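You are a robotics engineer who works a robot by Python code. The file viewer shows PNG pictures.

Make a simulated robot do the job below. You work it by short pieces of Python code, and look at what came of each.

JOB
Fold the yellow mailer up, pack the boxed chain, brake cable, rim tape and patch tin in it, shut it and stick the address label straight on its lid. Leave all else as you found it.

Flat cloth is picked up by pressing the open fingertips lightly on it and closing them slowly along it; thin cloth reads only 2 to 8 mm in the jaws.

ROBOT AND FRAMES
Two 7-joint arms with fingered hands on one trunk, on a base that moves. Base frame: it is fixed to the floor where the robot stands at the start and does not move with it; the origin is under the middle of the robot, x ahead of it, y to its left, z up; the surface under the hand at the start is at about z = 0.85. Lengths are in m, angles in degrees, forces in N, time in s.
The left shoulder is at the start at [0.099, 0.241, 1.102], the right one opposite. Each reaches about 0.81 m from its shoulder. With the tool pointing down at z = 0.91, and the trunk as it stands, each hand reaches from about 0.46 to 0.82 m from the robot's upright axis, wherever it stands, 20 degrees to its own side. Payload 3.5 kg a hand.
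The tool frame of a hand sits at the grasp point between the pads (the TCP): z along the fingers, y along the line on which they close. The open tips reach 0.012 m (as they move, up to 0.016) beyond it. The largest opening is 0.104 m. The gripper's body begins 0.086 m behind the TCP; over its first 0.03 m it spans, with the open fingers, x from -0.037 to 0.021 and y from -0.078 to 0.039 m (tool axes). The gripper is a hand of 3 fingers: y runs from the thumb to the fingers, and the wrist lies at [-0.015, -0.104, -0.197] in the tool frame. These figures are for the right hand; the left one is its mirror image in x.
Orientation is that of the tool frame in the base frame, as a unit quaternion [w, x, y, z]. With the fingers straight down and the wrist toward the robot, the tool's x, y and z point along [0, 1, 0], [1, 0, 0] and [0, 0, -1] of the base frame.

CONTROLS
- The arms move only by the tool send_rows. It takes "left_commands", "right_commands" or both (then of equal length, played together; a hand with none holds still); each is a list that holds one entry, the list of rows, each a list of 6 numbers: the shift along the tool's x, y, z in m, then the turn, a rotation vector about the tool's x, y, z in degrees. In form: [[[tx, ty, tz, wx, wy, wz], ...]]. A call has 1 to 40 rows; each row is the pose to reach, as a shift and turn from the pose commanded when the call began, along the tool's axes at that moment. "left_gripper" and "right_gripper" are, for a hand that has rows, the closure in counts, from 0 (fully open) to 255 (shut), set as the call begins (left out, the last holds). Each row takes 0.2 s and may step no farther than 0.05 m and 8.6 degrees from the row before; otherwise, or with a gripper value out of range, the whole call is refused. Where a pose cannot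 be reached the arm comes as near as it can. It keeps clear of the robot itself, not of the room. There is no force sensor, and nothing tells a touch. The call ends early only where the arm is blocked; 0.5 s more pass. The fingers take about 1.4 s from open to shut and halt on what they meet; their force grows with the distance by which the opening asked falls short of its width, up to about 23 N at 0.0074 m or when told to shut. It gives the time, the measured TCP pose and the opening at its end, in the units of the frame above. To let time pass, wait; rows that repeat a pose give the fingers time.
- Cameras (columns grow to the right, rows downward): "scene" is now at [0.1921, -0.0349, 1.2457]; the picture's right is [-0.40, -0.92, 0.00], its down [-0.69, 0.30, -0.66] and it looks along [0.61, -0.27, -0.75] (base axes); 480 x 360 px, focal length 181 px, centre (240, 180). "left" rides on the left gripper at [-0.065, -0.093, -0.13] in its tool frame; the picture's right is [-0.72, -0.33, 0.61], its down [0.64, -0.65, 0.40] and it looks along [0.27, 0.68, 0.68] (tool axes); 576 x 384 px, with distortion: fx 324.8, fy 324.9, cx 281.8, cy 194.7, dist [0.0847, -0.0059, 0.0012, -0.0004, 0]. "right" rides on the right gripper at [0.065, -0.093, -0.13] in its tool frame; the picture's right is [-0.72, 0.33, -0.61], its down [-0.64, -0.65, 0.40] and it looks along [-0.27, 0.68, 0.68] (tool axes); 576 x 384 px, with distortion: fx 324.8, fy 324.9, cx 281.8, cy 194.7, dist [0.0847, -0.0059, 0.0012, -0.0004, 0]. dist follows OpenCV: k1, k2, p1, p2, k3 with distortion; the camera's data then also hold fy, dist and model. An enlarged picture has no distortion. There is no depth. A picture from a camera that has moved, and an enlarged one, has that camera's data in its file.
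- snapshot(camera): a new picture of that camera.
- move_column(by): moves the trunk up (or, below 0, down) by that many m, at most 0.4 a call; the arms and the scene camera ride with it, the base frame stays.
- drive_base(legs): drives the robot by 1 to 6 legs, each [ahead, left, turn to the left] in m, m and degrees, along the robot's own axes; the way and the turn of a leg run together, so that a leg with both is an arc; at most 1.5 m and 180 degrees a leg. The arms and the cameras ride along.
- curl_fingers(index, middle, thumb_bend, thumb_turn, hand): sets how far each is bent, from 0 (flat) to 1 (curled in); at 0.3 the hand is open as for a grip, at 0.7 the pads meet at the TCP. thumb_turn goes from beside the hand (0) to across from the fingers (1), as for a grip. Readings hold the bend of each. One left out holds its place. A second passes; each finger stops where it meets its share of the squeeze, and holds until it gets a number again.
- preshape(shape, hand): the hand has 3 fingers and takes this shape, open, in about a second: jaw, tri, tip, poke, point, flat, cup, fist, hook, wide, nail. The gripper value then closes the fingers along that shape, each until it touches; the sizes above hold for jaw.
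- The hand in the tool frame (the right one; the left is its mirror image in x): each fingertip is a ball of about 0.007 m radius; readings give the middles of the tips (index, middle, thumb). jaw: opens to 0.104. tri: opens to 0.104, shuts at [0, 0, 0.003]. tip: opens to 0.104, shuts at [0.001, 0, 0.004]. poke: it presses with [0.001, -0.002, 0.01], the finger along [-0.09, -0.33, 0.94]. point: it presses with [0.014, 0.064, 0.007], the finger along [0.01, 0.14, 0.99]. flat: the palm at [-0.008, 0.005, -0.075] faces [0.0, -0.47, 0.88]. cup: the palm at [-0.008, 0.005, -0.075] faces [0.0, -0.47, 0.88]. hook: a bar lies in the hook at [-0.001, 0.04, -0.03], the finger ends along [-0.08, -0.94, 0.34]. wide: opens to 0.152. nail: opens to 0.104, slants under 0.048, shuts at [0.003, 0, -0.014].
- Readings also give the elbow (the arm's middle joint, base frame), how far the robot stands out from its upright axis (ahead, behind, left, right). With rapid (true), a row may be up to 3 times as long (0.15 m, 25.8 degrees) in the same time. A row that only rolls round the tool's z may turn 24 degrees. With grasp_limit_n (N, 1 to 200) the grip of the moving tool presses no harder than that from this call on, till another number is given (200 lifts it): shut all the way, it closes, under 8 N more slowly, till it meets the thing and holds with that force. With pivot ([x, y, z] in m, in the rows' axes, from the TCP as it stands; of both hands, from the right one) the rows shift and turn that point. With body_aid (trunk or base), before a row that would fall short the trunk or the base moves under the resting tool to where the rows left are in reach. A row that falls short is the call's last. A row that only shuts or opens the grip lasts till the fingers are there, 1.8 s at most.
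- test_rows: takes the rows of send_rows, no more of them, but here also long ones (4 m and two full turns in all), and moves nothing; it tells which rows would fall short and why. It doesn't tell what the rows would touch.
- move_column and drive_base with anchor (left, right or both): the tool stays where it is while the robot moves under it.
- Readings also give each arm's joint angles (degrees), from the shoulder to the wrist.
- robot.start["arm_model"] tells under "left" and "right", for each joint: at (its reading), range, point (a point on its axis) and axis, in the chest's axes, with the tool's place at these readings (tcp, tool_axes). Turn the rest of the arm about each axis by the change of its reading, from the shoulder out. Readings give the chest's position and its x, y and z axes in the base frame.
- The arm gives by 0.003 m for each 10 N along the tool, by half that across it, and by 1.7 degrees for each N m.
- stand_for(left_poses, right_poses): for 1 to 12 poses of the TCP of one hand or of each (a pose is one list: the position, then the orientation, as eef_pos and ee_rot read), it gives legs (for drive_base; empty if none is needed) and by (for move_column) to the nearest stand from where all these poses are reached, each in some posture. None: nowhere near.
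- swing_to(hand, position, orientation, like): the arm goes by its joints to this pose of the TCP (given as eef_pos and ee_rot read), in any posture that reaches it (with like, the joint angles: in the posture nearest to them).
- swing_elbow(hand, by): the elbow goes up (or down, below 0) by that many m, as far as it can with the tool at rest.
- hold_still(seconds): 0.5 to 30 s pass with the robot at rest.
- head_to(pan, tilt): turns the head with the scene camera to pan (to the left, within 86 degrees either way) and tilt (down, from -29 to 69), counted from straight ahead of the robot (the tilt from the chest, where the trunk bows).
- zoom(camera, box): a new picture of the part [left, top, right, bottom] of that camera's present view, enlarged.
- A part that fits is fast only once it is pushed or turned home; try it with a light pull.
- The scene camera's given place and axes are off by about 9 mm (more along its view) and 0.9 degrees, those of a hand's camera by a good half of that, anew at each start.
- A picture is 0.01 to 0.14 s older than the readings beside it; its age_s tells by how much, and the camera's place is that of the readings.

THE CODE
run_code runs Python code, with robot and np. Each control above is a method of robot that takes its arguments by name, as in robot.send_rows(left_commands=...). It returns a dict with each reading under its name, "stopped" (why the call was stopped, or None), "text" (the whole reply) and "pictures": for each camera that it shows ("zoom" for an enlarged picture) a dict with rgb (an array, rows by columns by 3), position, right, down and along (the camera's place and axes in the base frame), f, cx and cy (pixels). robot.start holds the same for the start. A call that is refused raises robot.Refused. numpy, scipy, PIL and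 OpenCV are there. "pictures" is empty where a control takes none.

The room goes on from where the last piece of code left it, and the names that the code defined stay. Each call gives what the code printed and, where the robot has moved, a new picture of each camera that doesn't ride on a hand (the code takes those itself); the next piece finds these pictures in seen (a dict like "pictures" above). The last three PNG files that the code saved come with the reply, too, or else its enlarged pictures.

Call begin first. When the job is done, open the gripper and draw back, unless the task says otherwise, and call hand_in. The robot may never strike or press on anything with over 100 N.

Request:
begin()

```text
The code runs in /workdir/runs/start0.
time_s: 0.0
left_eef_pos: [0.4787, 0.0139, 1.1473]
left_ee_rot: [-0.001, 0.707, 0.707, 0.0]
left_finger_gap: 0.1039
left_shape: jaw
left_bend: [0.3, 0.3, 0.3, 0.97]
left_fingertips: [[-0.0061, 0.0581, 0.003], [0.012, 0.059, 0.0035], [-0.0006, -0.0591, 0.0018]]
left_joint angles: [121.2, 11.2, -62.4, 98.3, 73.8, -115.2, 79.0]
left_elbow: [0.3808, 0.2699, 1.2102]
right_eef_pos: [0.373, -0.4364, 1.0523]
right_ee_rot: [0.0, 0.706, 0.708, -0.001]
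right_finger_gap: 0.1038
right_shape: jaw
right_bend: [0.3, 0.3, 0.3, 0.97]
right_fingertips: [[0.0054, 0.0579, 0.0026], [-0.0119, 0.0594, 0.0044], [0.0, -0.0596, 0.0025]]
right_joint angles: [4.5, 73.7, 56.6, 127.6, 87.0, -104.9, 24.3]
right_elbow: [0.1037, -0.5352, 1.0391]
trunk travel left (down, up): [-0.2, 0.554]
robot x, y, heading: [-0.0016, -0.0024, 0.0]
stands out: [0.554, 0.24, 0.338, 0.603]
chest position: [0.08, -0.0013, 1.1049]
chest axes: [[0.9752, 0.0, -0.2213], [0.0, 1.0, 0.0], [0.2213, 0.0, 0.9752]]
head pan, tilt: [-23.8, 48.5]
at 0 s; pictures: scene
```

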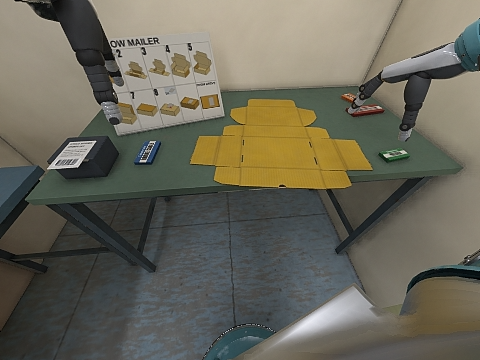

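```python
from PIL import Image
import json
def save(p,name):
    Image.fromarray(np.asarray(p['rgb']).astype(np.uint8)).save(name)
s=robot.start
print({k:v for k,v in s.items() if k not in ('pictures','text')})
print({k:(v if k!='rgb' else v.shape) for k,v in s['pictures']['scene'].items()})
r=robot.zoom(camera='scene',box=[100,25,230,140]); save(r['pictures']['zoom'],'z1.png')
r=robot.zoom(camera='scene',box=[180,85,390,200]); save(r['pictures']['zoom'],'z2.png')
r=robot.zoom(camera='scene',box=[320,60,440,180]); save(r['pictures']['zoom'],'z3.png')
print(r['pictures']['zoom']['rgb'].shape)
```

```text
{'stopped': None, 'time_s': 0.0, 'left_eef_pos': [0.4787, 0.0139, 1.1473], 'left_ee_rot': [-0.001, 0.707, 0.707, 0.0], 'left_finger_gap': 0.1039, 'left_shape': 'jaw', 'left_bend': [0.3, 0.3, 0.3, 0.97], 'left_fingertips': [[-0.0061, 0.0581, 0.003], [0.012, 0.059, 0.0035], [-0.0006, -0.0591, 0.0018]], 'left_joint angles': [121.2, 11.2, -62.4, 98.3, 73.8, -115.2, 79.0], 'left_elbow': [0.3808, 0.2699, 1.2102], 'right_eef_pos': [0.373, -0.4364, 1.0523], 'right_ee_rot': [0.0, 0.706, 0.708, -0.001], 'right_finger_gap': 0.1038, 'right_shape': 'jaw', 'right_bend': [0.3, 0.3, 0.3, 0.97], 'right_fingertips': [[0.0054, 0.0579, 0.0026], [-0.0119, 0.0594, 0.0044], [0.0, -0.0596, 0.0025]], 'right_joint angles': [4.5, 73.7, 56.6, 127.6, 87.0, -104.9, 24.3], 'right_elbow': [0.1037, -0.5352, 1.0391], 'trunk travel left (down, up)': [-0.2, 0.554], 'robot x, y, heading': [-0.0016, -0.0024, 0.0], 'stands out': [0.554, 0.24, 0.338, 0.603], 'chest position': [0.08, -0.0013, 1.1049], 'chest axes': [[0.9752, 0.0, -0.2213], [0.0, 1.0, 0.0], [0.2213, 0.0, 0.9752]], 'head pan, tilt': [-23.8, 48.5], 'arm_model': {'left': {'at': [121.24, 11.24, -62.44, 98.35, 73.78, -115.17, 79.01], 'range': [[-66.0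, 170.0], [-23.0, 147.0], [-147.0, 147.0], [2.0, 144.0], [-164.0, 164.0], [-115.0, 115.0], [-172.0, 172.0]], 'point': [[0.02, 0.1735, 0.0], [0.02, 0.2405, 0.0], [0.0959, 0.2582, 0.046], [0.2703, 0.2743, 0.1674], [0.2747, 0.1971, 0.22], [0.2344, 0.0288, 0.297], [0.2764, 0.0289, 0.2614]], 'axis': [[0.0, -1.0, 0.0], [-0.5187, 0.0, 0.855], [-0.8386, -0.1949, -0.5087], [0.5369, -0.4538, -0.7112], [0.213, 0.8886, -0.4062], [-0.6338, -0.1908, -0.7496], [-0.7636, -0.0004, 0.6457]], 'slides': [False, False, False, False, False, False, False], 'tcp': [0.3799, 0.0138, 0.1277], 'tool_axes': [[-0.0003, 1.0, 0.0002], [0.9752, 0.0003, 0.2212], [0.2212, 0.0003, -0.9752]]}, 'right': {'at': [4.53, 73.7, 56.59, 127.56, 86.96, -104.94, 24.33], 'range': [[-66.0, 170.0], [-23.0, 147.0], [-147.0, 147.0], [2.0, 144.0], [-164.0, 164.0], [-115.0, 115.0], [-172.0, 172.0]], 'point': [[0.02, -0.1735, 0.0], [0.02, -0.2405, 0.0], [0.022, -0.3274, -0.0253], [0.0406, -0.5367, -0.0602], [0.0827, -0.5271, 0.0229], [0.1531, -0.4515, 0.1816], [0.195, -0.4515, 0.146]], 'axis': [[0.0, -1.0, 0.0], [-0.9969, 0.0, -0.079], [0.0222, -0.9598, -0.2797], [-0.8739, -0.1545, 0.4609], [0.3714, 0.3994, 0.8382], [0.2668, -0.9106, 0.3156], [0.7634, -0.0002, -0.6459]], 'slides': [False, False, False, False, False, False, False], 'tcp': [0.2985, -0.4365, 0.0123], 'tool_axes': [[-0.0008, 1.0, -0.0012], [0.9753, 0.0011, 0.221], [0.221, -0.001, -0.9753]]}}}
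{'position': array([ 0.1921, -0.0349,  1.2457]), 'right': array([-0.4028, -0.9153,  0.    ]), 'down': array([-0.686 ,  0.3019, -0.662 ]), 'along': array([ 0.6059, -0.2666, -0.7495]), 'f': 180.7, 'cx': 240.0, 'cy': 180.0, 'age_s': 0.021, 'rgb': (360, 480, 3)}
(360, 480, 3)
at 0 s; pictures: z1.png, z2.png, z3.png
```

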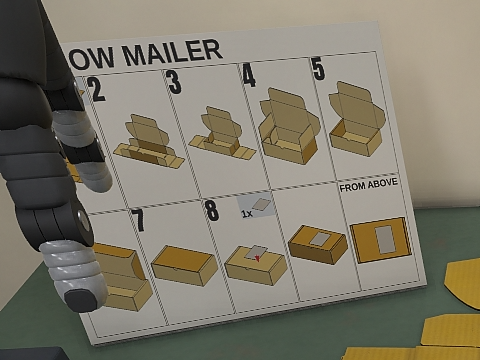

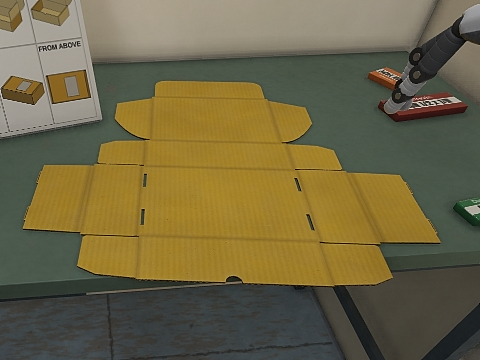

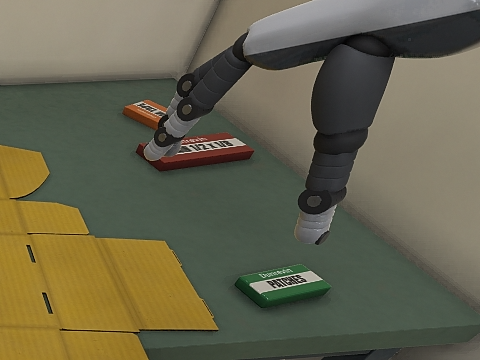

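```python
import cv2
from scipy.spatial.transform import Rotation as Rot
np.set_printoptions(precision=4,suppress=True,linewidth=160)
def ray(p,u,v):
    if 'dist' in p and p.get('dist') is not None and np.any(np.array(p['dist'])!=0):
        K=np.array([[p['f'],0,p['cx']],[0,p.get('fy',p['f']),p['cy']],[0,0,1]])
        x,y=cv2.undistortPoints(np.array([[[u,v]]],float),K,np.array(p['dist'],float))[0,0]
    else:
        x=(u-p['cx'])/p['f']; y=(v-p['cy'])/p.get('fy',p['f'])
    d=np.array(p['along'])+x*np.array(p['right'])+y*np.array(p['down'])
    return np.array(p['position']),d/np.linalg.norm(d)
def onz(p,u,v,z=0.85):
    o,d=ray(p,u,v); return o+d*(z-o[2])/d[2]
def proj(p,P):
    P=np.atleast_2d(np.array(P,float))-np.array(p['position'])
    c=np.stack([P@np.array(p['right']),P@np.array(p['down']),P@np.array(p['along'])],1)
    K=np.array([[p['f'],0,p['cx']],[0,p.get('fy',p['f']),p['cy']],[0,0,1]])
    d=np.array(p['dist'],float) if p.get('dist') is not None else np.zeros(5)
    return cv2.projectPoints(c,np.zeros(3),np.zeros(3),K,d)[0][:,0]
def tri(obs):
    A=np.zeros((3,3));b=np.zeros(3)
    for p,u,v in obs:
        o,d=ray(p,u,v);M=np.eye(3)-np.outer(d,d);A+=M;b+=M@o
    X=np.linalg.solve(A,b)
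    return X,[np.linalg.norm(np.cross(X-ray(p,u,v)[0],ray(p,u,v)[1])) for p,u,v in obs]
sc=s['pictures']['scene']
for n,uv in dict(tl=(30,203),tr=(462,171),bl=(100,112),br=(365,85),m1=(214,183),m2=(351,185),m3=(248,100),m4=(294,100),mL=(190,163),mR=(372,169),blue=(147,153),green=(394,155),red=(365,111),orange=(350,98),disp=(85,160)).items():
    print(n,onz(sc,*uv))
r=robot.snapshot(camera='left'); save(r['pictures']['left'],'l.png')
r=robot.snapshot(camera='right'); save(r['pictures']['right'],'r.png')
print({k:v for k,v in r['pictures']['right'].items() if k!='rgb'})
r=robot.zoom(camera='scene',box=[30,110,180,200]); save(r['pictures']['zoom'],'z1.png')
```

```text
tl [0.6604 0.3616 0.85  ]
tr [ 0.2723 -0.8114  0.85  ]
bl [1.1222 0.2252 0.85  ]
br [ 0.8701 -1.0782  0.85  ]
m1 [ 0.5316 -0.1025  0.85  ]
m2 [ 0.3671 -0.4577  0.85  ]
m3 [ 0.9652 -0.417   0.85  ]
m4 [ 0.8763 -0.6191  0.85  ]
mL [ 0.6423 -0.0589  0.85  ]
mR [ 0.3893 -0.567   0.85  ]
blue [0.7491 0.062  0.85  ]
green [ 0.4071 -0.6895  0.85  ]
red [ 0.6615 -0.8435  0.85  ]
orange [ 0.7842 -0.8815  0.85  ]
disp [0.7933 0.249  0.85  ]
{'position': array([ 0.2793, -0.3733,  1.1821]), 'right': array([ 0.3261, -0.7187,  0.6142]), 'down': array([-0.6527, -0.6411, -0.4036]), 'along': array([ 0.6838, -0.2692, -0.6781]), 'f': 324.8, 'cx': 281.8, 'cy': 194.7, 'fy': 324.9, 'dist': array([ 0.0847, -0.0059,  0.0012, -0.0004,  0.    ]), 'model': 'radial', 'age_s': 0.037}
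at 0 s; pictures: l.png, r.png, z1.png
```

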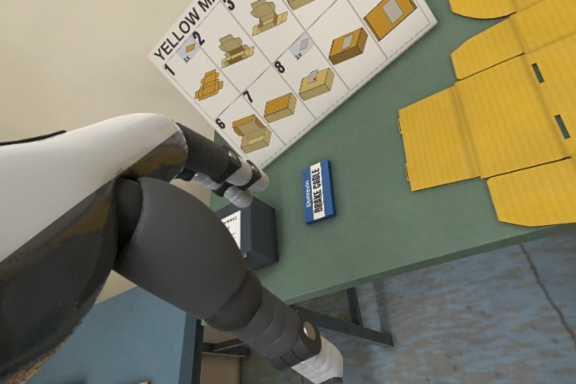

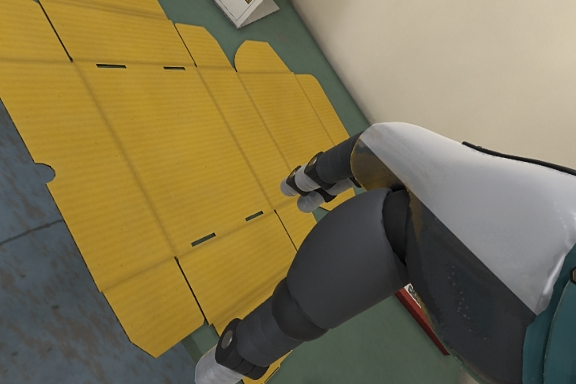

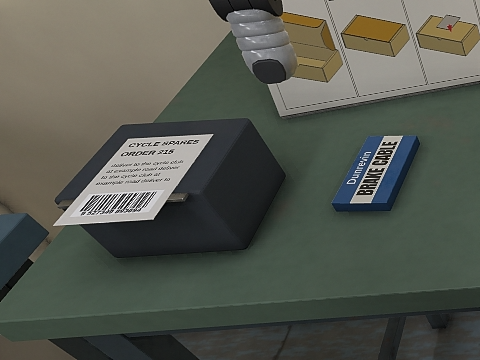

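```python
def zm(cam,box,name):
    r=robot.zoom(camera=cam,box=box); p=r['pictures']['zoom']; save(p,name); return p
zm('left',[150,0,300,110],'z1.png')
zm('left',[200,50,340,180],'z2.png')
zm('left',[310,0,440,90],'z3.png')
```

```text
at 0 s; pictures: z1.png, z2.png, z3.png
```

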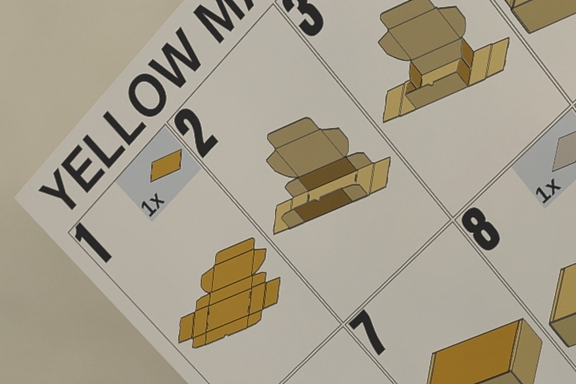

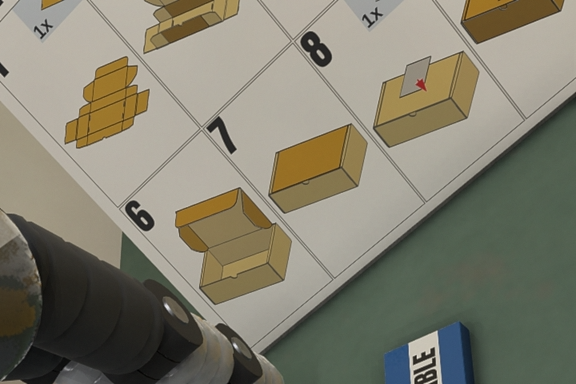

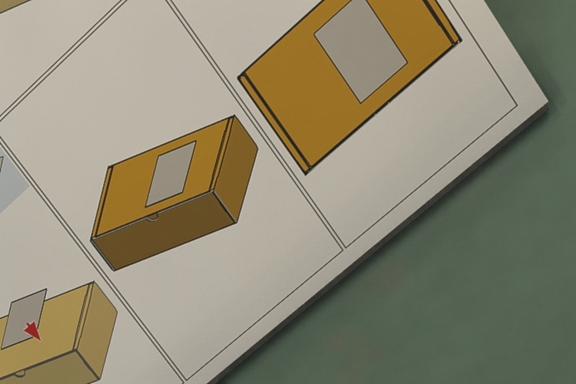

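```python
zm('scene',[120,40,172,86],'z1.png')
zm('scene',[165,35,222,82],'z2.png')
zm('scene',[160,80,225,118],'z3.png')
```

```text
at 0 s; pictures: z1.png, z2.png, z3.png
```

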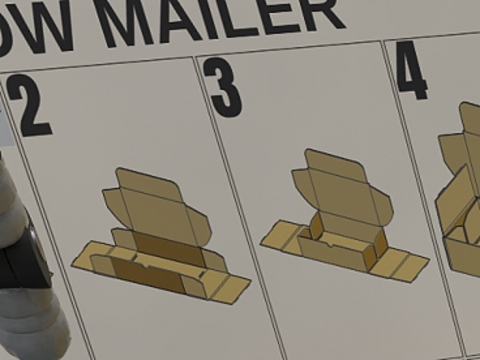

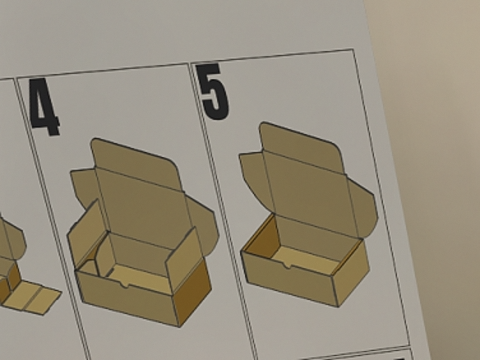

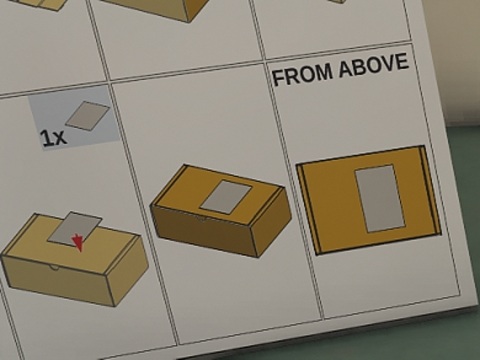

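```python
def big(p,name,k=2):
    im=Image.fromarray(np.asarray(p['rgb']).astype(np.uint8)); im=im.resize((im.width*k,im.height*k),Image.BICUBIC); im.save(name)
def ortho(p,z,c,ang,w,h,res=0.0005,name=None,grid=0.05):
    # top view: picture up = direction ang (deg), picture right = ang-90 ; c centre
    a=np.radians(ang); ex=np.array([np.cos(a),np.sin(a),0]); ey=np.array([-np.sin(a),np.cos(a),0])
    W=int(w/res);H=int(h/res)
    U,V=np.meshgrid(np.arange(W),np.arange(H))
    P=np.array([c[0],c[1],z])+(-(U-W/2)*res)[...,None]*ey+(-(V-H/2)*res)[...,None]*ex
    Q=P.reshape(-1,3)-np.array(p['position'])
    x=Q@np.array(p['right']);y=Q@np.array(p['down']);zz=Q@np.array(p['along'])
    x=x/zz;y=y/zz
    if p.get('dist') is not None:
        k1,k2,p1,p2,k3=p['dist'];r2=x*x+y*y;f=1+k1*r2+k2*r2*r2
        x,y=x*f+2*p1*x*y+p2*(r2+2*x*x),y*f+p1*(r2+2*y*y)+2*p2*x*y
        x[r2>3]=1e3
    x[zz<0]=1e3
    mu=(x*p['f']+p['cx']).reshape(H,W).astype(np.float32);mv=(y*p.get('fy',p['f'])+p['cy']).reshape(H,W).astype(np.float32)
    im=cv2.remap(np.asarray(p['rgb']).astype(np.uint8),mu,mv,cv2.INTER_CUBIC)
    raw=im.copy()
    if grid:
        n=int(max(w,h)/grid/2)+1
        for i in range(-n,n+1):
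            u=int(round(W/2-i*grid/res)); v=int(round(H/2-i*grid/res))
            if 0<=u<W: cv2.putText(im,'%d'%round(i*grid*1000),(u-12,12),0,0.4,(255,255,255),1)
            if 0<=v<H: cv2.putText(im,'%d'%round(i*grid*1000),(2,v+4),0,0.4,(255,255,255),1)
            for j in range(-n,n+1):
                v2=int(round(H/2-j*grid/res))
                cv2.drawMarker(im,(u,v2),(255,0,255),cv2.MARKER_CROSS,7,1)
    if name: Image.fromarray(im).save(name)
    return raw
p=zm('scene',[180,70,390,200],'z2.png')
print({k:v for k,v in p.items() if k!='rgb'})
ortho(p,0.85,(0.65,-0.37),-24,0.7,0.62,res=0.0007,name='o1.png')
ortho(sc,0.85,(0.7,-0.3),-18.3,1.6,0.9,res=0.0015,name='o2.png',grid=0.1)
```

```text
{'position': array([ 0.1921, -0.0349,  1.2457]), 'right': array([-0.4028, -0.9153,  0.    ]), 'down': array([-0.686 ,  0.3019, -0.662 ]), 'along': array([ 0.6059, -0.2666, -0.7495]), 'f': 413.1, 'cx': 137.1, 'cy': 282.9, 'age_s': 0.021}
at 0 s; pictures: z2.png, o1.png, o2.png
```

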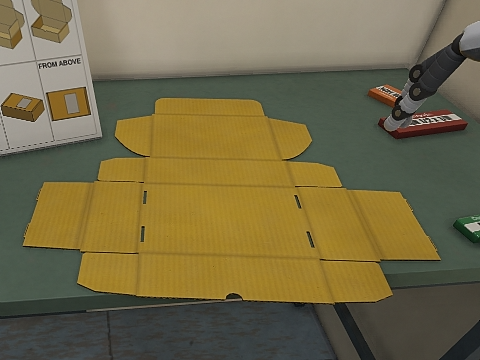

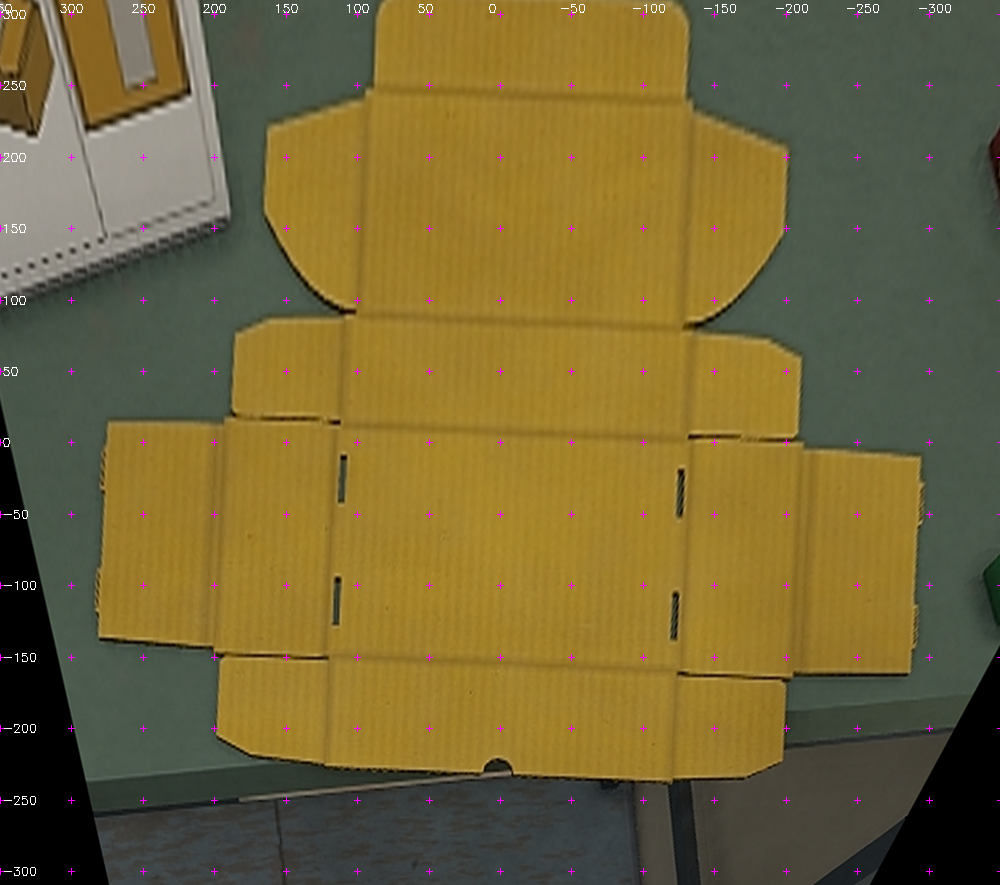

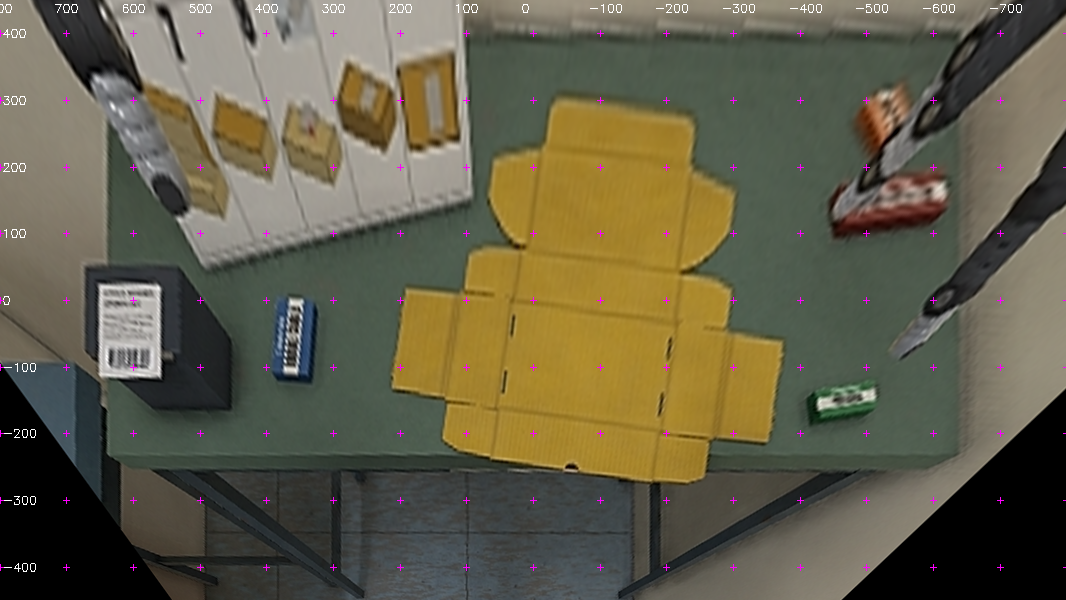

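```python
ims=[]
views=[]
for pan,tilt in [(-80,35),(-25,10),(40,35),(80,35),(-60,69),(20,69)]:
    r=robot.head_to(pan=pan,tilt=tilt)
    p=r['pictures'].get('scene') or robot.snapshot(camera='scene')['pictures']['scene']
    views.append(p); ims.append(p['rgb'])
Image.fromarray(np.vstack([np.hstack(ims[:3]),np.hstack(ims[3:])]).astype(np.uint8)).save('a.png')
r=robot.head_to(pan=-24,tilt=48)
print(r['text'])
```

```text
time_s: 12.6
left_eef_pos: [0.4787, 0.0139, 1.1473]
left_ee_rot: [-0.001, 0.707, 0.707, 0.0]
left_finger_gap: 0.1039
left_shape: jaw
left_bend: [0.3, 0.3, 0.3, 0.97]
left_fingertips: [[-0.0061, 0.0581, 0.003], [0.012, 0.059, 0.0035], [-0.0006, -0.0591, 0.0018]]
left_joint angles: [121.2, 11.2, -62.4, 98.3, 73.8, -115.2, 79.0]
left_elbow: [0.3808, 0.2699, 1.2102]
right_eef_pos: [0.373, -0.4364, 1.0523]
right_ee_rot: [0.0, 0.706, 0.708, -0.001]
right_finger_gap: 0.1038
right_shape: jaw
right_bend: [0.3, 0.3, 0.3, 0.97]
right_fingertips: [[0.0054, 0.0579, 0.0026], [-0.0119, 0.0594, 0.0044], [0.0, -0.0596, 0.0025]]
right_joint angles: [4.5, 73.7, 56.6, 127.6, 87.0, -104.9, 24.3]
right_elbow: [0.1037, -0.5352, 1.0391]
trunk travel left (down, up): [-0.2, 0.554]
robot x, y, heading: [-0.0016, -0.0024, 0.0]
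stands out: [0.555, 0.24, 0.338, 0.603]
chest position: [0.08, -0.0013, 1.1049]
chest axes: [[0.9752, 0.0, -0.2213], [0.0, 1.0, 0.0], [0.2213, 0.0, 0.9752]]
head pan, tilt: [-24.0, 48.0]
at 13 s; pictures: scene, a.png
```

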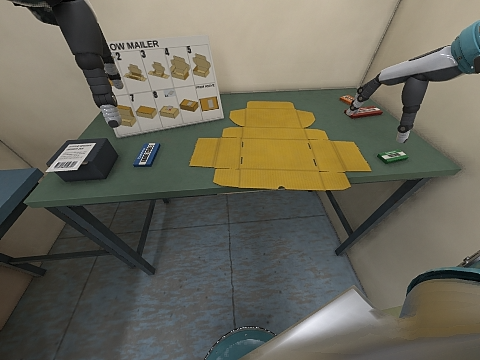

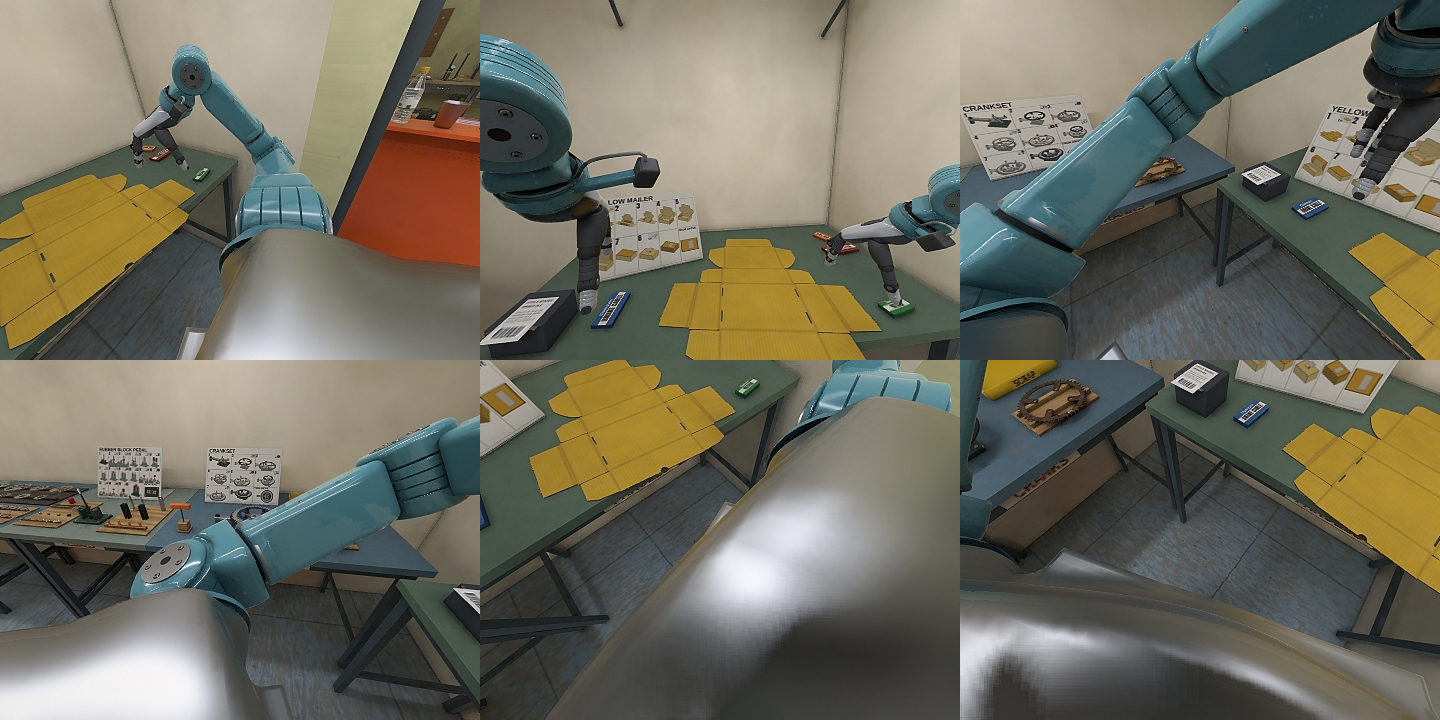

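```python
import time
ST={}
CMD={}
def q2R(q): return Rot.from_quat([q[1],q[2],q[3],q[0]]).as_matrix()
def R2q(R):
    q=Rot.from_matrix(R).as_quat(); return [float(q[3]),float(q[0]),float(q[1]),float(q[2])]
def upd(r,reset=()):
    ST.update({k:v for k,v in r.items() if k not in('pictures',)})
    for h in reset: CMD[h]=meas(h)
    if r.get('stopped'): print('STOPPED:',r['stopped'])
    return r
def meas(h): return np.array(ST[h+'_eef_pos']),q2R(ST[h+'_ee_rot'])
upd(r,('left','right'))
r=upd(robot.move_column(by=0.15),('left','right'))
print(r['text'])
```

```text
time_s: 15.0
left_eef_pos: [0.4779, 0.0133, 1.2942]
left_ee_rot: [0.001, 0.707, 0.707, 0.001]
left_finger_gap: 0.1039
left_shape: jaw
left_bend: [0.3, 0.3, 0.3, 0.97]
left_fingertips: [[-0.0061, 0.0581, 0.003], [0.012, 0.059, 0.0035], [-0.0006, -0.0591, 0.0018]]
left_joint angles: [107.3, 8.2, -58.2, 90.0, 62.5, -115.2, 68.5]
left_elbow: [0.3436, 0.2576, 1.3346]
right_eef_pos: [0.3729, -0.4362, 1.2002]
right_ee_rot: [-0.001, 0.706, 0.708, -0.001]
right_finger_gap: 0.1038
right_shape: jaw
right_bend: [0.3, 0.3, 0.3, 0.97]
right_fingertips: [[0.0054, 0.0579, 0.0026], [-0.0119, 0.0594, 0.0044], [0.0, -0.0596, 0.0025]]
right_joint angles: [16.5, 75.8, 30.8, 121.3, 81.4, -100.6, 23.7]
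right_elbow: [0.0871, -0.5391, 1.205]
trunk travel left (down, up): [-0.35, 0.404]
robot x, y, heading: [-0.0016, -0.0024, 0.0]
stands out: [0.555, 0.24, 0.327, 0.605]
chest position: [0.0336, -0.001, 1.2586]
chest axes: [[0.996, 0.0, -0.0891], [0.0, 1.0, 0.0001], [0.0891, -0.0001, 0.996]]
head pan, tilt: [-24.0, 48.0]
at 15 s; pictures: scene
```

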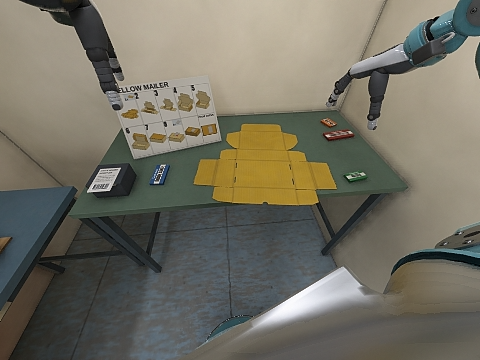

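```python
from scipy.spatial.transform import Slerp
def Rz(a): return Rot.from_euler('z',a,degrees=True).as_matrix()
def Ry(a): return Rot.from_euler('y',a,degrees=True).as_matrix()
def Rx(a): return Rot.from_euler('x',a,degrees=True).as_matrix()
class Fr:
    def __init__(s,o,a): s.o=np.array(o,float); s.a=a; s.R=Rz(a)
    def w(s,p): return s.o+np.array(p,float)@s.R.T
    def l(s,p): return (np.array(p,float)-s.o)@s.R
T=Fr([0.7,-0.3,0.85],-18.3)
DOWN=np.array([[0,1,0],[1,0,0],[0,0,-1.]]).T
def interp(p0,R0,p1,R1,n):
    sl=Slerp([0,1],Rot.from_matrix([R0,R1]))
    return [(p0+(p1-p0)*t,sl(t).as_matrix()) for t in np.arange(1,n+1)/n]
def nsteps(p0,R0,p1,R1,dp,da):
    return max(1,int(np.ceil(max(np.linalg.norm(p1-p0)/dp,np.degrees(Rot.from_matrix(R0.T@R1).magnitude())/da)-1e-9)))
def torows(c,poses):
    p0,R0=c
    return [[float(x) for x in np.r_[R0.T@(p-p0),np.degrees(Rot.from_matrix(R0.T@R).as_rotvec())]] for p,R in poses]
LAST={}
def play(L=None,R=None,lg=None,rg=None,dp=0.03,da=6,**kw):
    # L,R: lists of world waypoints (p,R), same length if both
    W={h:w for h,w in (('left',L),('right',R)) if w is not None}
    n=len(next(iter(W.values()))); cur={h:CMD[h] for h in W}; P={h:[] for h in W}
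    for i in range(n):
        k=max(nsteps(*cur[h],np.array(W[h][i][0],float),W[h][i][1],dp,da) for h in W)
        for h in W:
            t=(np.array(W[h][i][0],float),W[h][i][1]); P[h]+=interp(*cur[h],*t,k); cur[h]=t
    N=len(P[next(iter(W))])
    for a in range(0,N,40):
        args=dict(kw)
        for h in W: args[h+'_commands']=[torows(CMD[h],P[h][a:a+40])]
        if lg is not None: args['left_gripper']=int(lg)
        if rg is not None: args['right_gripper']=int(rg)
        r=upd(robot.send_rows(**args)); LAST['r']=r
        for h in W: CMD[h]=P[h][a:a+40][-1]
        if r.get('stopped'):
            for h in W: CMD[h]=meas(h)
            print(r['text'][:600]); return False
    for h in W:
        e=meas(h)[0]-CMD[h][0]; ea=np.degrees(Rot.from_matrix(meas(h)[1]@CMD[h][1].T).magnitude())
        if np.linalg.norm(e)>0.003 or ea>1.5: print(h,'err(T) mm',(e@T.R*1000).round(1),'deg',round(ea,1))
    return True
def state(F=None):
    F=F or T
    x,y,a=ST['robot x, y, heading']
    print('t',ST['time_s'],'base',F.l([x,y,0.85])[:2],round(a-F.a,1),'chest',F.l(ST['chest position']))
    for h in('left','right'):
        p,R=meas(h); R=F.R.T@R
        print(h,F.l(p),'y',R[:,1].round(2),'z',R[:,2].round(2),'gap',ST[h+'_finger_gap'],ST[h+'_shape'],'q',ST[h+'_joint angles'],'elb',F.l(ST[h+'_elbow']).round(2))
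def drive_to(F,X,Y,A=0,**kw):
    x,y,a=ST['robot x, y, heading']; t=F.w([X,Y,0]); d=Rz(a).T@(t-np.array([x,y,t[2]])); da=F.a+A-a
    legs=[]
    if np.hypot(d[0],d[1])>0.003: legs.append([float(d[0]),float(d[1]),0.0])
    if abs(da)>0.3: legs.append([0.0,0.0,float(da)])
    return upd(robot.drive_base(legs=legs,**kw),('left','right'))
state()
r=drive_to(T,-0.68,0.03,0)
state()
r=upd(robot.head_to(pan=-8,tilt=48))
```

```text
t 15.0 base [-0.7596  0.0623] 18.3 chest [-0.7266  0.0746  0.4086]
left [-0.3092  0.2277  0.4442] y [0.95 0.31 0.  ] z [ 0.  0. -1.] gap 0.1039 jaw q [107.3, 8.2, -58.2, 90.0, 62.5, -115.2, 68.5] elb [-0.51  0.42  0.48]
right [-0.2678 -0.232   0.3502] y [ 0.95  0.32 -0.  ] z [-0. -0. -1.] gap 0.1038 jaw q [16.5, 75.8, 30.8, 121.3, 81.4, -100.6, 23.7] elb [-0.51 -0.42  0.36]
t 17.2 base [-0.6801  0.0322] 0.9 chest [-0.6474  0.0332  0.4093]
left [-0.2016  0.0517  0.446 ] y [ 1.    0.01 -0.  ] z [-0. -0. -1.] gap 0.1039 jaw q [107.5, 8.1, -58.1, 89.6, 62.7, -115.4, 68.3] elb [-0.34  0.29  0.48]
right [-0.3014 -0.4005  0.3513] y [ 1.    0.02 -0.  ] z [-0. -0. -1.] gap 0.1038 jaw q [16.6, 76.0, 30.9, 121.2, 81.6, -100.6, 23.7] elb [-0.59 -0.5   0.35]
at 18 s; pictures: scene
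```

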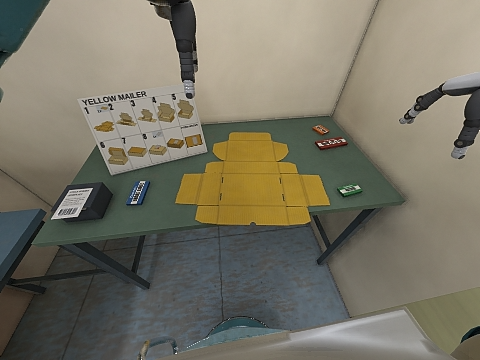

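```python
def ori(yaw=0,pitch=0,roll=0,spin=0,F=None):
    # pitch>0: fingers point ahead (along hand's yaw direction); roll about that horizontal direction; spin about tool z
    F=F or T
    return F.R@Rz(yaw)@Rx(roll)@Ry(-pitch)@DOWN@Rz(spin)
def P(x,y,z,yaw=0,pitch=0,roll=0,spin=0,F=None):
    F=F or T
    return (F.w([x,y,z]),ori(yaw,pitch,roll,spin,F))
PICS={}
def snap(cam,name=None,key=None):
    r=robot.snapshot(camera=cam); p=r['pictures'][cam]
    if cam!='scene': p['tcp']=meas(cam)
    p['cam']=cam
    if name: save(p,name)
    if key: PICS[key]=p
    return p
play(L=[P(-0.2,0.15,0.3,-20,0)],R=[P(-0.2,-0.25,0.3,20,0)])
state()
pl=snap('left','l.png','l1');pr=snap('right','r.png','r1')
```

```text
right err(T) mm [ 0.9 -3.5  0.3] deg 0.4
t 20.2 base [-0.6801  0.0322] 0.9 chest [-0.6469  0.0318  0.4038]
left [-0.1991  0.1521  0.3012] y [ 0.94 -0.34  0.01] z [ 0.01 -0.   -1.  ] gap 0.1039 jaw q [96.0, 40.7, -71.9, 115.7, 68.6, -84.2, 52.8] elb [-0.39  0.45  0.41]
right [-0.1991 -0.2535  0.3003] y [0.94 0.34 0.  ] z [ 0.  0. -1.] gap 0.1035 jaw q [-20.0, 123.3, 27.7, 115.7, 100.0, -41.9, 27.7] elb [-0.52 -0.45  0.55]
at 20 s; pictures: scene, l.png, r.png
```

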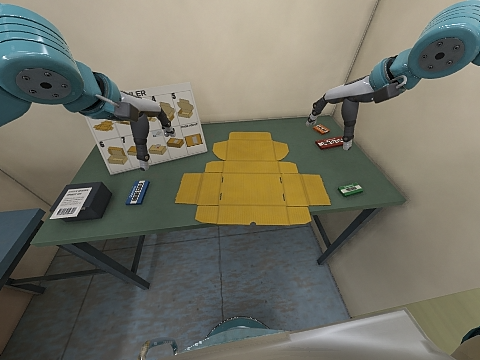

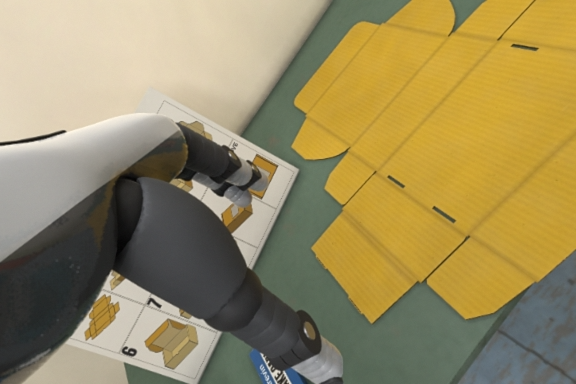

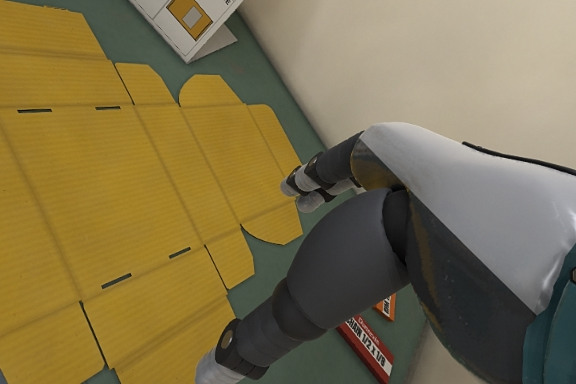

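```python
PICS['s1']=snap('scene')
def mosaic(ps,name,cols=3):
    ims=[np.asarray(p['rgb'] if isinstance(p,dict) else p).astype(np.uint8) for p in ps]
    H=max(i.shape[0] for i in ims);W=max(i.shape[1] for i in ims)
    rows=(len(ims)+cols-1)//cols
    M=np.zeros((H*rows,W*cols,3),np.uint8)
    for k,i in enumerate(ims): M[(k//cols)*H:(k//cols)*H+i.shape[0],(k%cols)*W:(k%cols)*W+i.shape[1]]=i
    Image.fromarray(M).save(name)
play(L=[P(-0.25,0.3,0.3,-20,0)])
for i,a in enumerate([(-0.25,-0.2,0.2,0,0),(-0.15,-0.27,0.13,50,0),(-0.22,-0.08,0.12,-25,0),(-0.07,-0.2,0.2,65,-12),(-0.25,-0.2,0.08,10,20)]):
    play(R=[P(*a)]); robot.hold_still(seconds=0.5); snap('right',key='r%d'%(i+2))
state()
play(R=[P(-0.25,-0.35,0.25,20,0)])
mosaic([PICS['r%d'%i] for i in range(1,7)],'a.png')
```

```text
left err(T) mm [-2.   2.1  2. ] deg 0.3
right err(T) mm [ 3.2 -0.2  1.1] deg 0.4
right err(T) mm [-0.1  2.8  1.8] deg 0.1
right err(T) mm [ 15.5 -41.8   4.3] deg 17.2
right err(T) mm [-16.2  29.4 -22.7] deg 14.1
right err(T) mm [48.7 59.4  6. ] deg 6.1
t 34.8 base [-0.6801  0.0321] 0.8 chest [-0.6486  0.0316  0.4086]
left [-0.2506  0.3011  0.3011] y [ 0.94 -0.34  0.  ] z [ 0. -0. -1.] gap 0.1039 jaw q [90.4, 72.0, -64.5, 126.9, 80.4, -76.9, 35.0] elb [-0.52  0.56  0.41]
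right [-0.2013 -0.1406  0.086 ] y [0.94 0.23 0.26] z [ 0.27  0.02 -0.96] gap 0.1035 jaw q [-66.5, 146.5, 29.6, 124.8, 2.7, -56.7, 126.5] elb [-0.37 -0.36  0.47]
right err(T) mm [67.8 70.  11.8] deg 6.7
at 38 s; pictures: scene, a.png
```

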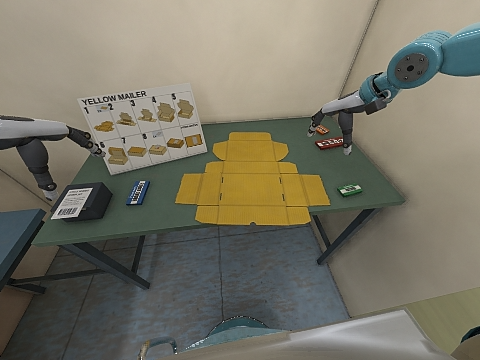

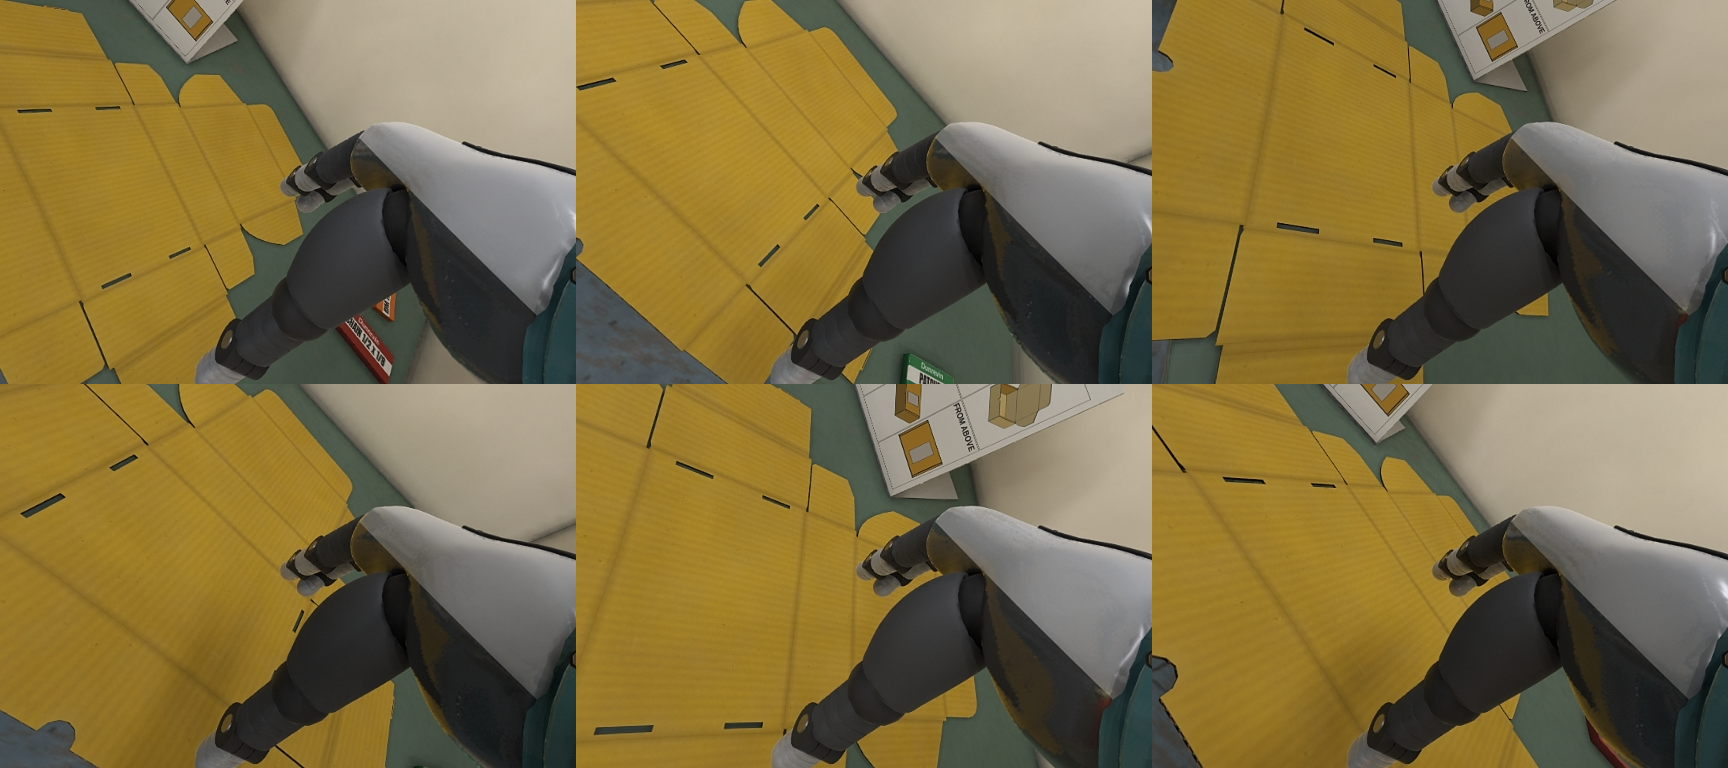

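```python
print(LAST['r']['text']); print([k for k in LAST['r']])
CMD['right']=meas('right')
rows=torows(CMD['right'],interp(*CMD['right'],*P(-0.22,-0.08,0.12,-60,0),12))
t=robot.test_rows(right_commands=[rows]); print(t)
```

```text
time_s: 37.6
left_eef_pos: [0.5565, 0.0648, 1.1508]
left_ee_rot: [0.002, 0.9, 0.436, 0.001]
left_finger_gap: 0.1039
left_shape: jaw
left_bend: [0.3, 0.3, 0.3, 0.97]
left_fingertips: [[-0.0061, 0.0581, 0.003], [0.012, 0.059, 0.0035], [-0.0006, -0.0591, 0.0018]]
left_joint angles: [88.8, 71.7, -62.6, 126.9, 80.3, -77.6, 34.8]
left_elbow: [0.3818, 0.3847, 1.2567]
right_eef_pos: [0.4391, -0.5086, 1.1118]
right_ee_rot: [-0.022, 0.675, 0.736, -0.046]
right_finger_gap: 0.1035
right_shape: jaw
right_bend: [0.3, 0.3, 0.3, 0.97]
right_fingertips: [[0.0054, 0.0579, 0.0026], [-0.0119, 0.0594, 0.0044], [0.0, -0.0596, 0.0025]]
right_joint angles: [-25.1, 131.8, 19.3, 107.0, 113.6, -34.2, 10.4]
right_elbow: [0.0973, -0.5503, 1.4216]
right joints allow a turn about the tool's z of: [120.0, -100.0]
trunk travel left (down, up): [-0.353, 0.401]
robot x, y, heading: [0.0643, -0.056, -17.4]
stands out: [0.576, 0.24, 0.589, 0.536]
chest position: [0.0959, -0.065, 1.2576]
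chest axes: [[0.9491, -0.3019, -0.0897], [0.3031, 0.9529, -0.0001], [0.0855, -0.0271, 0.996]]
head pan, tilt: [-8.1, 48.0]
['stopped', 'text', 'time_s', 'left_eef_pos', 'left_ee_rot', 'left_finger_gap', 'left_shape', 'left_bend', 'left_fingertips', 'left_joint angles', 'left_elbow', 'right_eef_pos', 'right_ee_rot', 'right_finger_gap', 'right_shape', 'right_bend', 'right_fingertips', 'right_joint angles', 'right_elbow', "right joints allow a turn about the tool's z of", 'trunk travel left (down, up)', 'robot x, y, heading', 'stands out', 'chest position', 'chest axes', 'head pan, tilt', 'pictures']
{'stopped': None, 'text': 'right hand would fall short: row 9, 10, 11, 12 (row 9: joint 1, 2 at its end (1 is at the shoulder); short by 0.022 m and 7.0 degrees; another posture of the arm reaches the last pose; with body_aid the robot looks for a place from which the rows are in reach)\nright fingertips at the last pose, as now bent (base frame): [[0.486, -0.36, 0.97], [0.47, -0.365, 0.969], [0.457, -0.247, 0.972]]', 'right hand would fall short': 'row 9, 10, 11, 12 (row 9: joint 1, 2 at its end (1 is at the shoulder); short by 0.022 m and 7.0 degrees; another posture of the arm reaches the last pose; with body_aid the robot looks for a place from which the rows are in reach)', 'right fingertips at the last pose, as now bent (base frame)': [[0.486, -0.36, 0.97], [0.47, -0.365, 0.969], [0.457, -0.247, 0.972]], 'pictures': {}}
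at 38 s; pictures: scene
```

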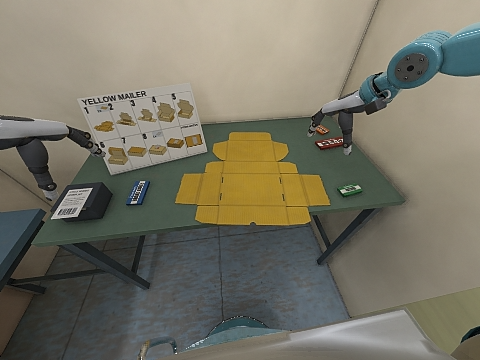

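```python
from scipy.optimize import least_squares
AM=robot.start['arm_model']
def chest():
    return np.array(ST['chest position']),np.array(ST['chest axes']).T
def fk(h,q,ch=None,pts=False):
    m=AM[h]; R=np.eye(3); t=np.zeros(3); J=[]
    for i in range(7):
        a=np.array(m['axis'][i]); a=a/np.linalg.norm(a); p=np.array(m['point'][i])
        J.append(R@p+t)
        Ri=cv2.Rodrigues(a*np.radians(q[i]-m['at'][i]))[0]
        t=R@(p-Ri@p)+t; R=R@Ri
    c,C=ch or chest()
    p=c+C@(R@np.array(m['tcp'])+t); Rt=C@R@np.array(m['tool_axes']).T
    if pts: return p,Rt,np.array([c+C@j for j in J])
    return p,Rt
for h in('left','right'):
    p,R,J=fk(h,ST[h+'_joint angles'],pts=True); print(p-meas(h)[0],np.degrees(Rot.from_matrix(R@meas(h)[1].T).as_rotvec()),J[3],ST[h+'_elbow'])
QN=np.array([50,50,-30,100,70,-60,30.])
def ik(h,pose,q0=None,ch=None,w=0.002,qn=None):
    rg=np.array(AM[h]['range']); q0=np.array(q0 if q0 is not None else ST[h+'_joint angles'],float)
    q0=np.clip(q0,rg[:,0]+1.1,rg[:,1]-1.1); mid=rg.mean(1); half=(rg[:,1]-rg[:,0])/2
    def f(q):
        p,R=fk(h,q,ch)
        e=cv2.Rodrigues(R@pose[1].T)[0][:,0]
        u=(q-mid)/half
        reg=w*u**4*3 if qn is None else w*(q-qn)/100
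        return np.r_[p-pose[0],0.2*e,reg]
    s=least_squares(f,q0,bounds=(rg[:,0]+1,rg[:,1]-1),x_scale=50,max_nfev=80)
    e=f(s.x)
    return s.x,np.linalg.norm(e[:3]),np.degrees(np.linalg.norm(e[3:6])/0.2),np.min(np.minimum(s.x-rg[:,0],rg[:,1]-s.x))
def play(L=None,R=None,lg=None,rg=None,dp=0.03,da=6,force=False,quiet=False,**kw):
    W={h:w for h,w in (('left',L),('right',R)) if w is not None}
    n=len(next(iter(W.values()))); cur={h:CMD[h] for h in W}; PP={h:[] for h in W}
    for i in range(n):
        k=max(nsteps(*cur[h],np.array(W[h][i][0],float),W[h][i][1],dp,da) for h in W)
        for h in W:
            t=(np.array(W[h][i][0],float),W[h][i][1]); PP[h]+=interp(*cur[h],*t,k); cur[h]=t
    N=len(PP[next(iter(W))])
    for a in range(0,N,40):
        args={h+'_commands':[torows(CMD[h],PP[h][a:a+40])] for h in W}
        if not force:
            t=robot.test_rows(**args)
            bad=[(k,v) for k,v in t.items() if 'short' in k]
            if bad: raise RuntimeError('would fall short (chunk %d of %d rows): %s'%(a,N,bad))
        args.update(kw)
        if lg is not None: args['left_gripper']=int(lg)
        if rg is not None: args['right_gripper']=int(rg)
        r=upd(robot.send_rows(**args)); LAST['r']=r
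        for h in W: CMD[h]=PP[h][a:a+40][-1]
        extra=[(k,v) for k,v in r.items() if k not in KNOWN and 'allow a turn' not in k]
        if extra: print('EXTRA',extra)
        if r.get('stopped') or any('short' in str(e) for e in extra):
            for h in W: CMD[h]=meas(h)
            raise RuntimeError('stopped/short: '+str(r.get('stopped')))
    for h in W:
        e=meas(h)[0]-CMD[h][0]; ea=np.degrees(Rot.from_matrix(meas(h)[1]@CMD[h][1].T).magnitude())
        if (np.linalg.norm(e)>0.003 or ea>1.5) and not quiet: print(h,'err(T) mm',(e@T.R*1000).round(1),'deg',round(ea,1))
        if np.linalg.norm(e)>0.02: CMD[h]=meas(h); raise RuntimeError('far off')
    return True
KNOWN=set(LAST['r'].keys())
def swing(h,pose,like=None):
    kw={} if like is None else dict(like=[float(x) for x in like])
    r=upd(robot.swing_to(hand=h,position=[float(x) for x in pose[0]],orientation=R2q(pose[1]),**kw),(h,))
    return r
for a in [(-0.25,-0.2,0.2,0,0),(-0.15,-0.27,0.13,50,0),(-0.22,-0.08,0.12,-25,0),(-0.1,-0.2,0.02,90,0),(-0.1,-0.2,0.02,0,30),(-0.1,-0.2,0.02,45,30),(-0.1,-0.2,0.02,90,45),(0.1,-0.2,0.02,90,30),(0.1,-0.2,0.02,0,30)]:
    print(a,*[np.round(x,3) for x in ik('right',P(*a),QN)])
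```

```text
[0.0012 0.0005 0.0003] [0.1245 0.0841 0.0227] [0.3862 0.3871 1.2558] [0.3818, 0.3847, 1.2567]
[0.0019 0.0006 0.0003] [-0.0486 -0.0802 -0.1074] [ 0.0979 -0.5472  1.422 ] [0.0973, -0.5503, 1.4216]
(-0.25, -0.2, 0.2, 0, 0) [ 91.313  65.886 -87.738 136.125  52.672 -78.825  74.328] 0.0 0.056 7.875
(-0.15, -0.27, 0.13, 50, 0) [ 59.601  59.061 -54.387  89.391  89.622 -60.556 -29.156] 0.0 0.002 54.444
(-0.22, -0.08, 0.12, -25, 0) [  96.802   26.638 -109.614  116.822   50.097  -91.015  121.54 ] 0.0 0.029 23.985
(-0.1, -0.2, 0.02, 90, 0) [ 69.296  19.867 -55.646  23.88   95.631 -79.311 -97.029] 0.0 0.107 21.88
(-0.1, -0.2, 0.02, 0, 30) [ 23.77   36.127 -41.108  96.613 -17.75  -41.643  65.444] 0.0 0.0 47.387
(-0.1, -0.2, 0.02, 45, 30) [ 25.239  24.574  -6.492  72.579  83.561 -50.949 -67.465] 0.0 0.002 47.574
(-0.1, -0.2, 0.02, 90, 45) [  58.834   21.209  -19.674   11.826  104.849  -91.898 -118.525] 0.035 11.152 9.826
(0.1, -0.2, 0.02, 90, 30) [  70.05    15.805  -42.081   11.518  110.103  -60.232 -112.838] 0.109 30.706 9.518
(0.1, -0.2, 0.02, 0, 30) [ 62.979   3.514 -22.526  12.402 -27.125  -2.888  50.111] 0.015 0.546 10.402
at 38 s; pictures: none, as the robot has not moved
```

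```python
pose=P(-0.2,-0.35,0.22,20,20)
q=ik('right',pose,QN);print(q)
swing('right',pose,q[0]); state()
for i,a in enumerate([(-0.22,0.08,0.2,-10,0),(-0.15,0.1,0.13,-50,0),(-0.2,-0.03,0.12,0,5),(-0.1,0.05,0.2,-65,-12),(-0.22,0.05,0.08,-15,20)]):
    try:
        play(L=[P(*a)]); upd(robot.hold_still(seconds=0.5)); snap('left',key='l%d'%(i+2))
    except RuntimeError as e: print(a,e)
state()
play(L=[P(-0.25,0.25,0.22,-20,20)])
mosaic([PICS[k] for k in PICS if k[0]=='l'],'a.png')
```

```text
(array([ -2.5654,  65.6554,  18.1748, 117.7036,  72.3776, -52.044 ,  -0.2623]), np.float64(2.0976771492828813e-05), np.float64(0.00546132715209865), np.float64(26.296426390011987))
t 40.2 base [-0.6802  0.0321] 0.9 chest [-0.6488  0.0324  0.4085]
left [-0.2509  0.3013  0.3008] y [ 0.94 -0.34  0.  ] z [ 0. -0. -1.] gap 0.1039 jaw q [88.7, 71.7, -62.7, 126.9, 80.1, -77.4, 34.9] elb [-0.51  0.55  0.41]
right [-0.2007 -0.3499  0.22  ] y [0.88 0.32 0.35] z [ 0.32  0.12 -0.94] gap 0.1035 jaw q [-2.2, 65.3, 17.7, 117.7, 72.1, -52.1, -0.2] elb [-0.61 -0.49  0.29]
left err(T) mm [-2.2  2.   1.7] deg 0.4
t 54.3 base [-0.6802  0.0321] 0.9 chest [-0.6483  0.0333  0.4081]
left [-0.222   0.0522  0.0816] y [ 0.91 -0.25  0.34] z [ 0.33 -0.09 -0.94] gap 0.1039 jaw q [52.8, 26.9, -82.1, 117.9, -3.2, -77.0, 73.8] elb [-0.42  0.38  0.22]
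right [-0.2009 -0.3507  0.2206] y [0.88 0.32 0.35] z [ 0.32  0.12 -0.94] gap 0.1035 jaw q [-2.2, 65.4, 17.8, 117.6, 72.3, -52.1, -0.2] elb [-0.61 -0.49  0.29]
left err(T) mm [-2.7 -1.9  0.4] deg 0.1
at 56 s; pictures: scene, a.png
```

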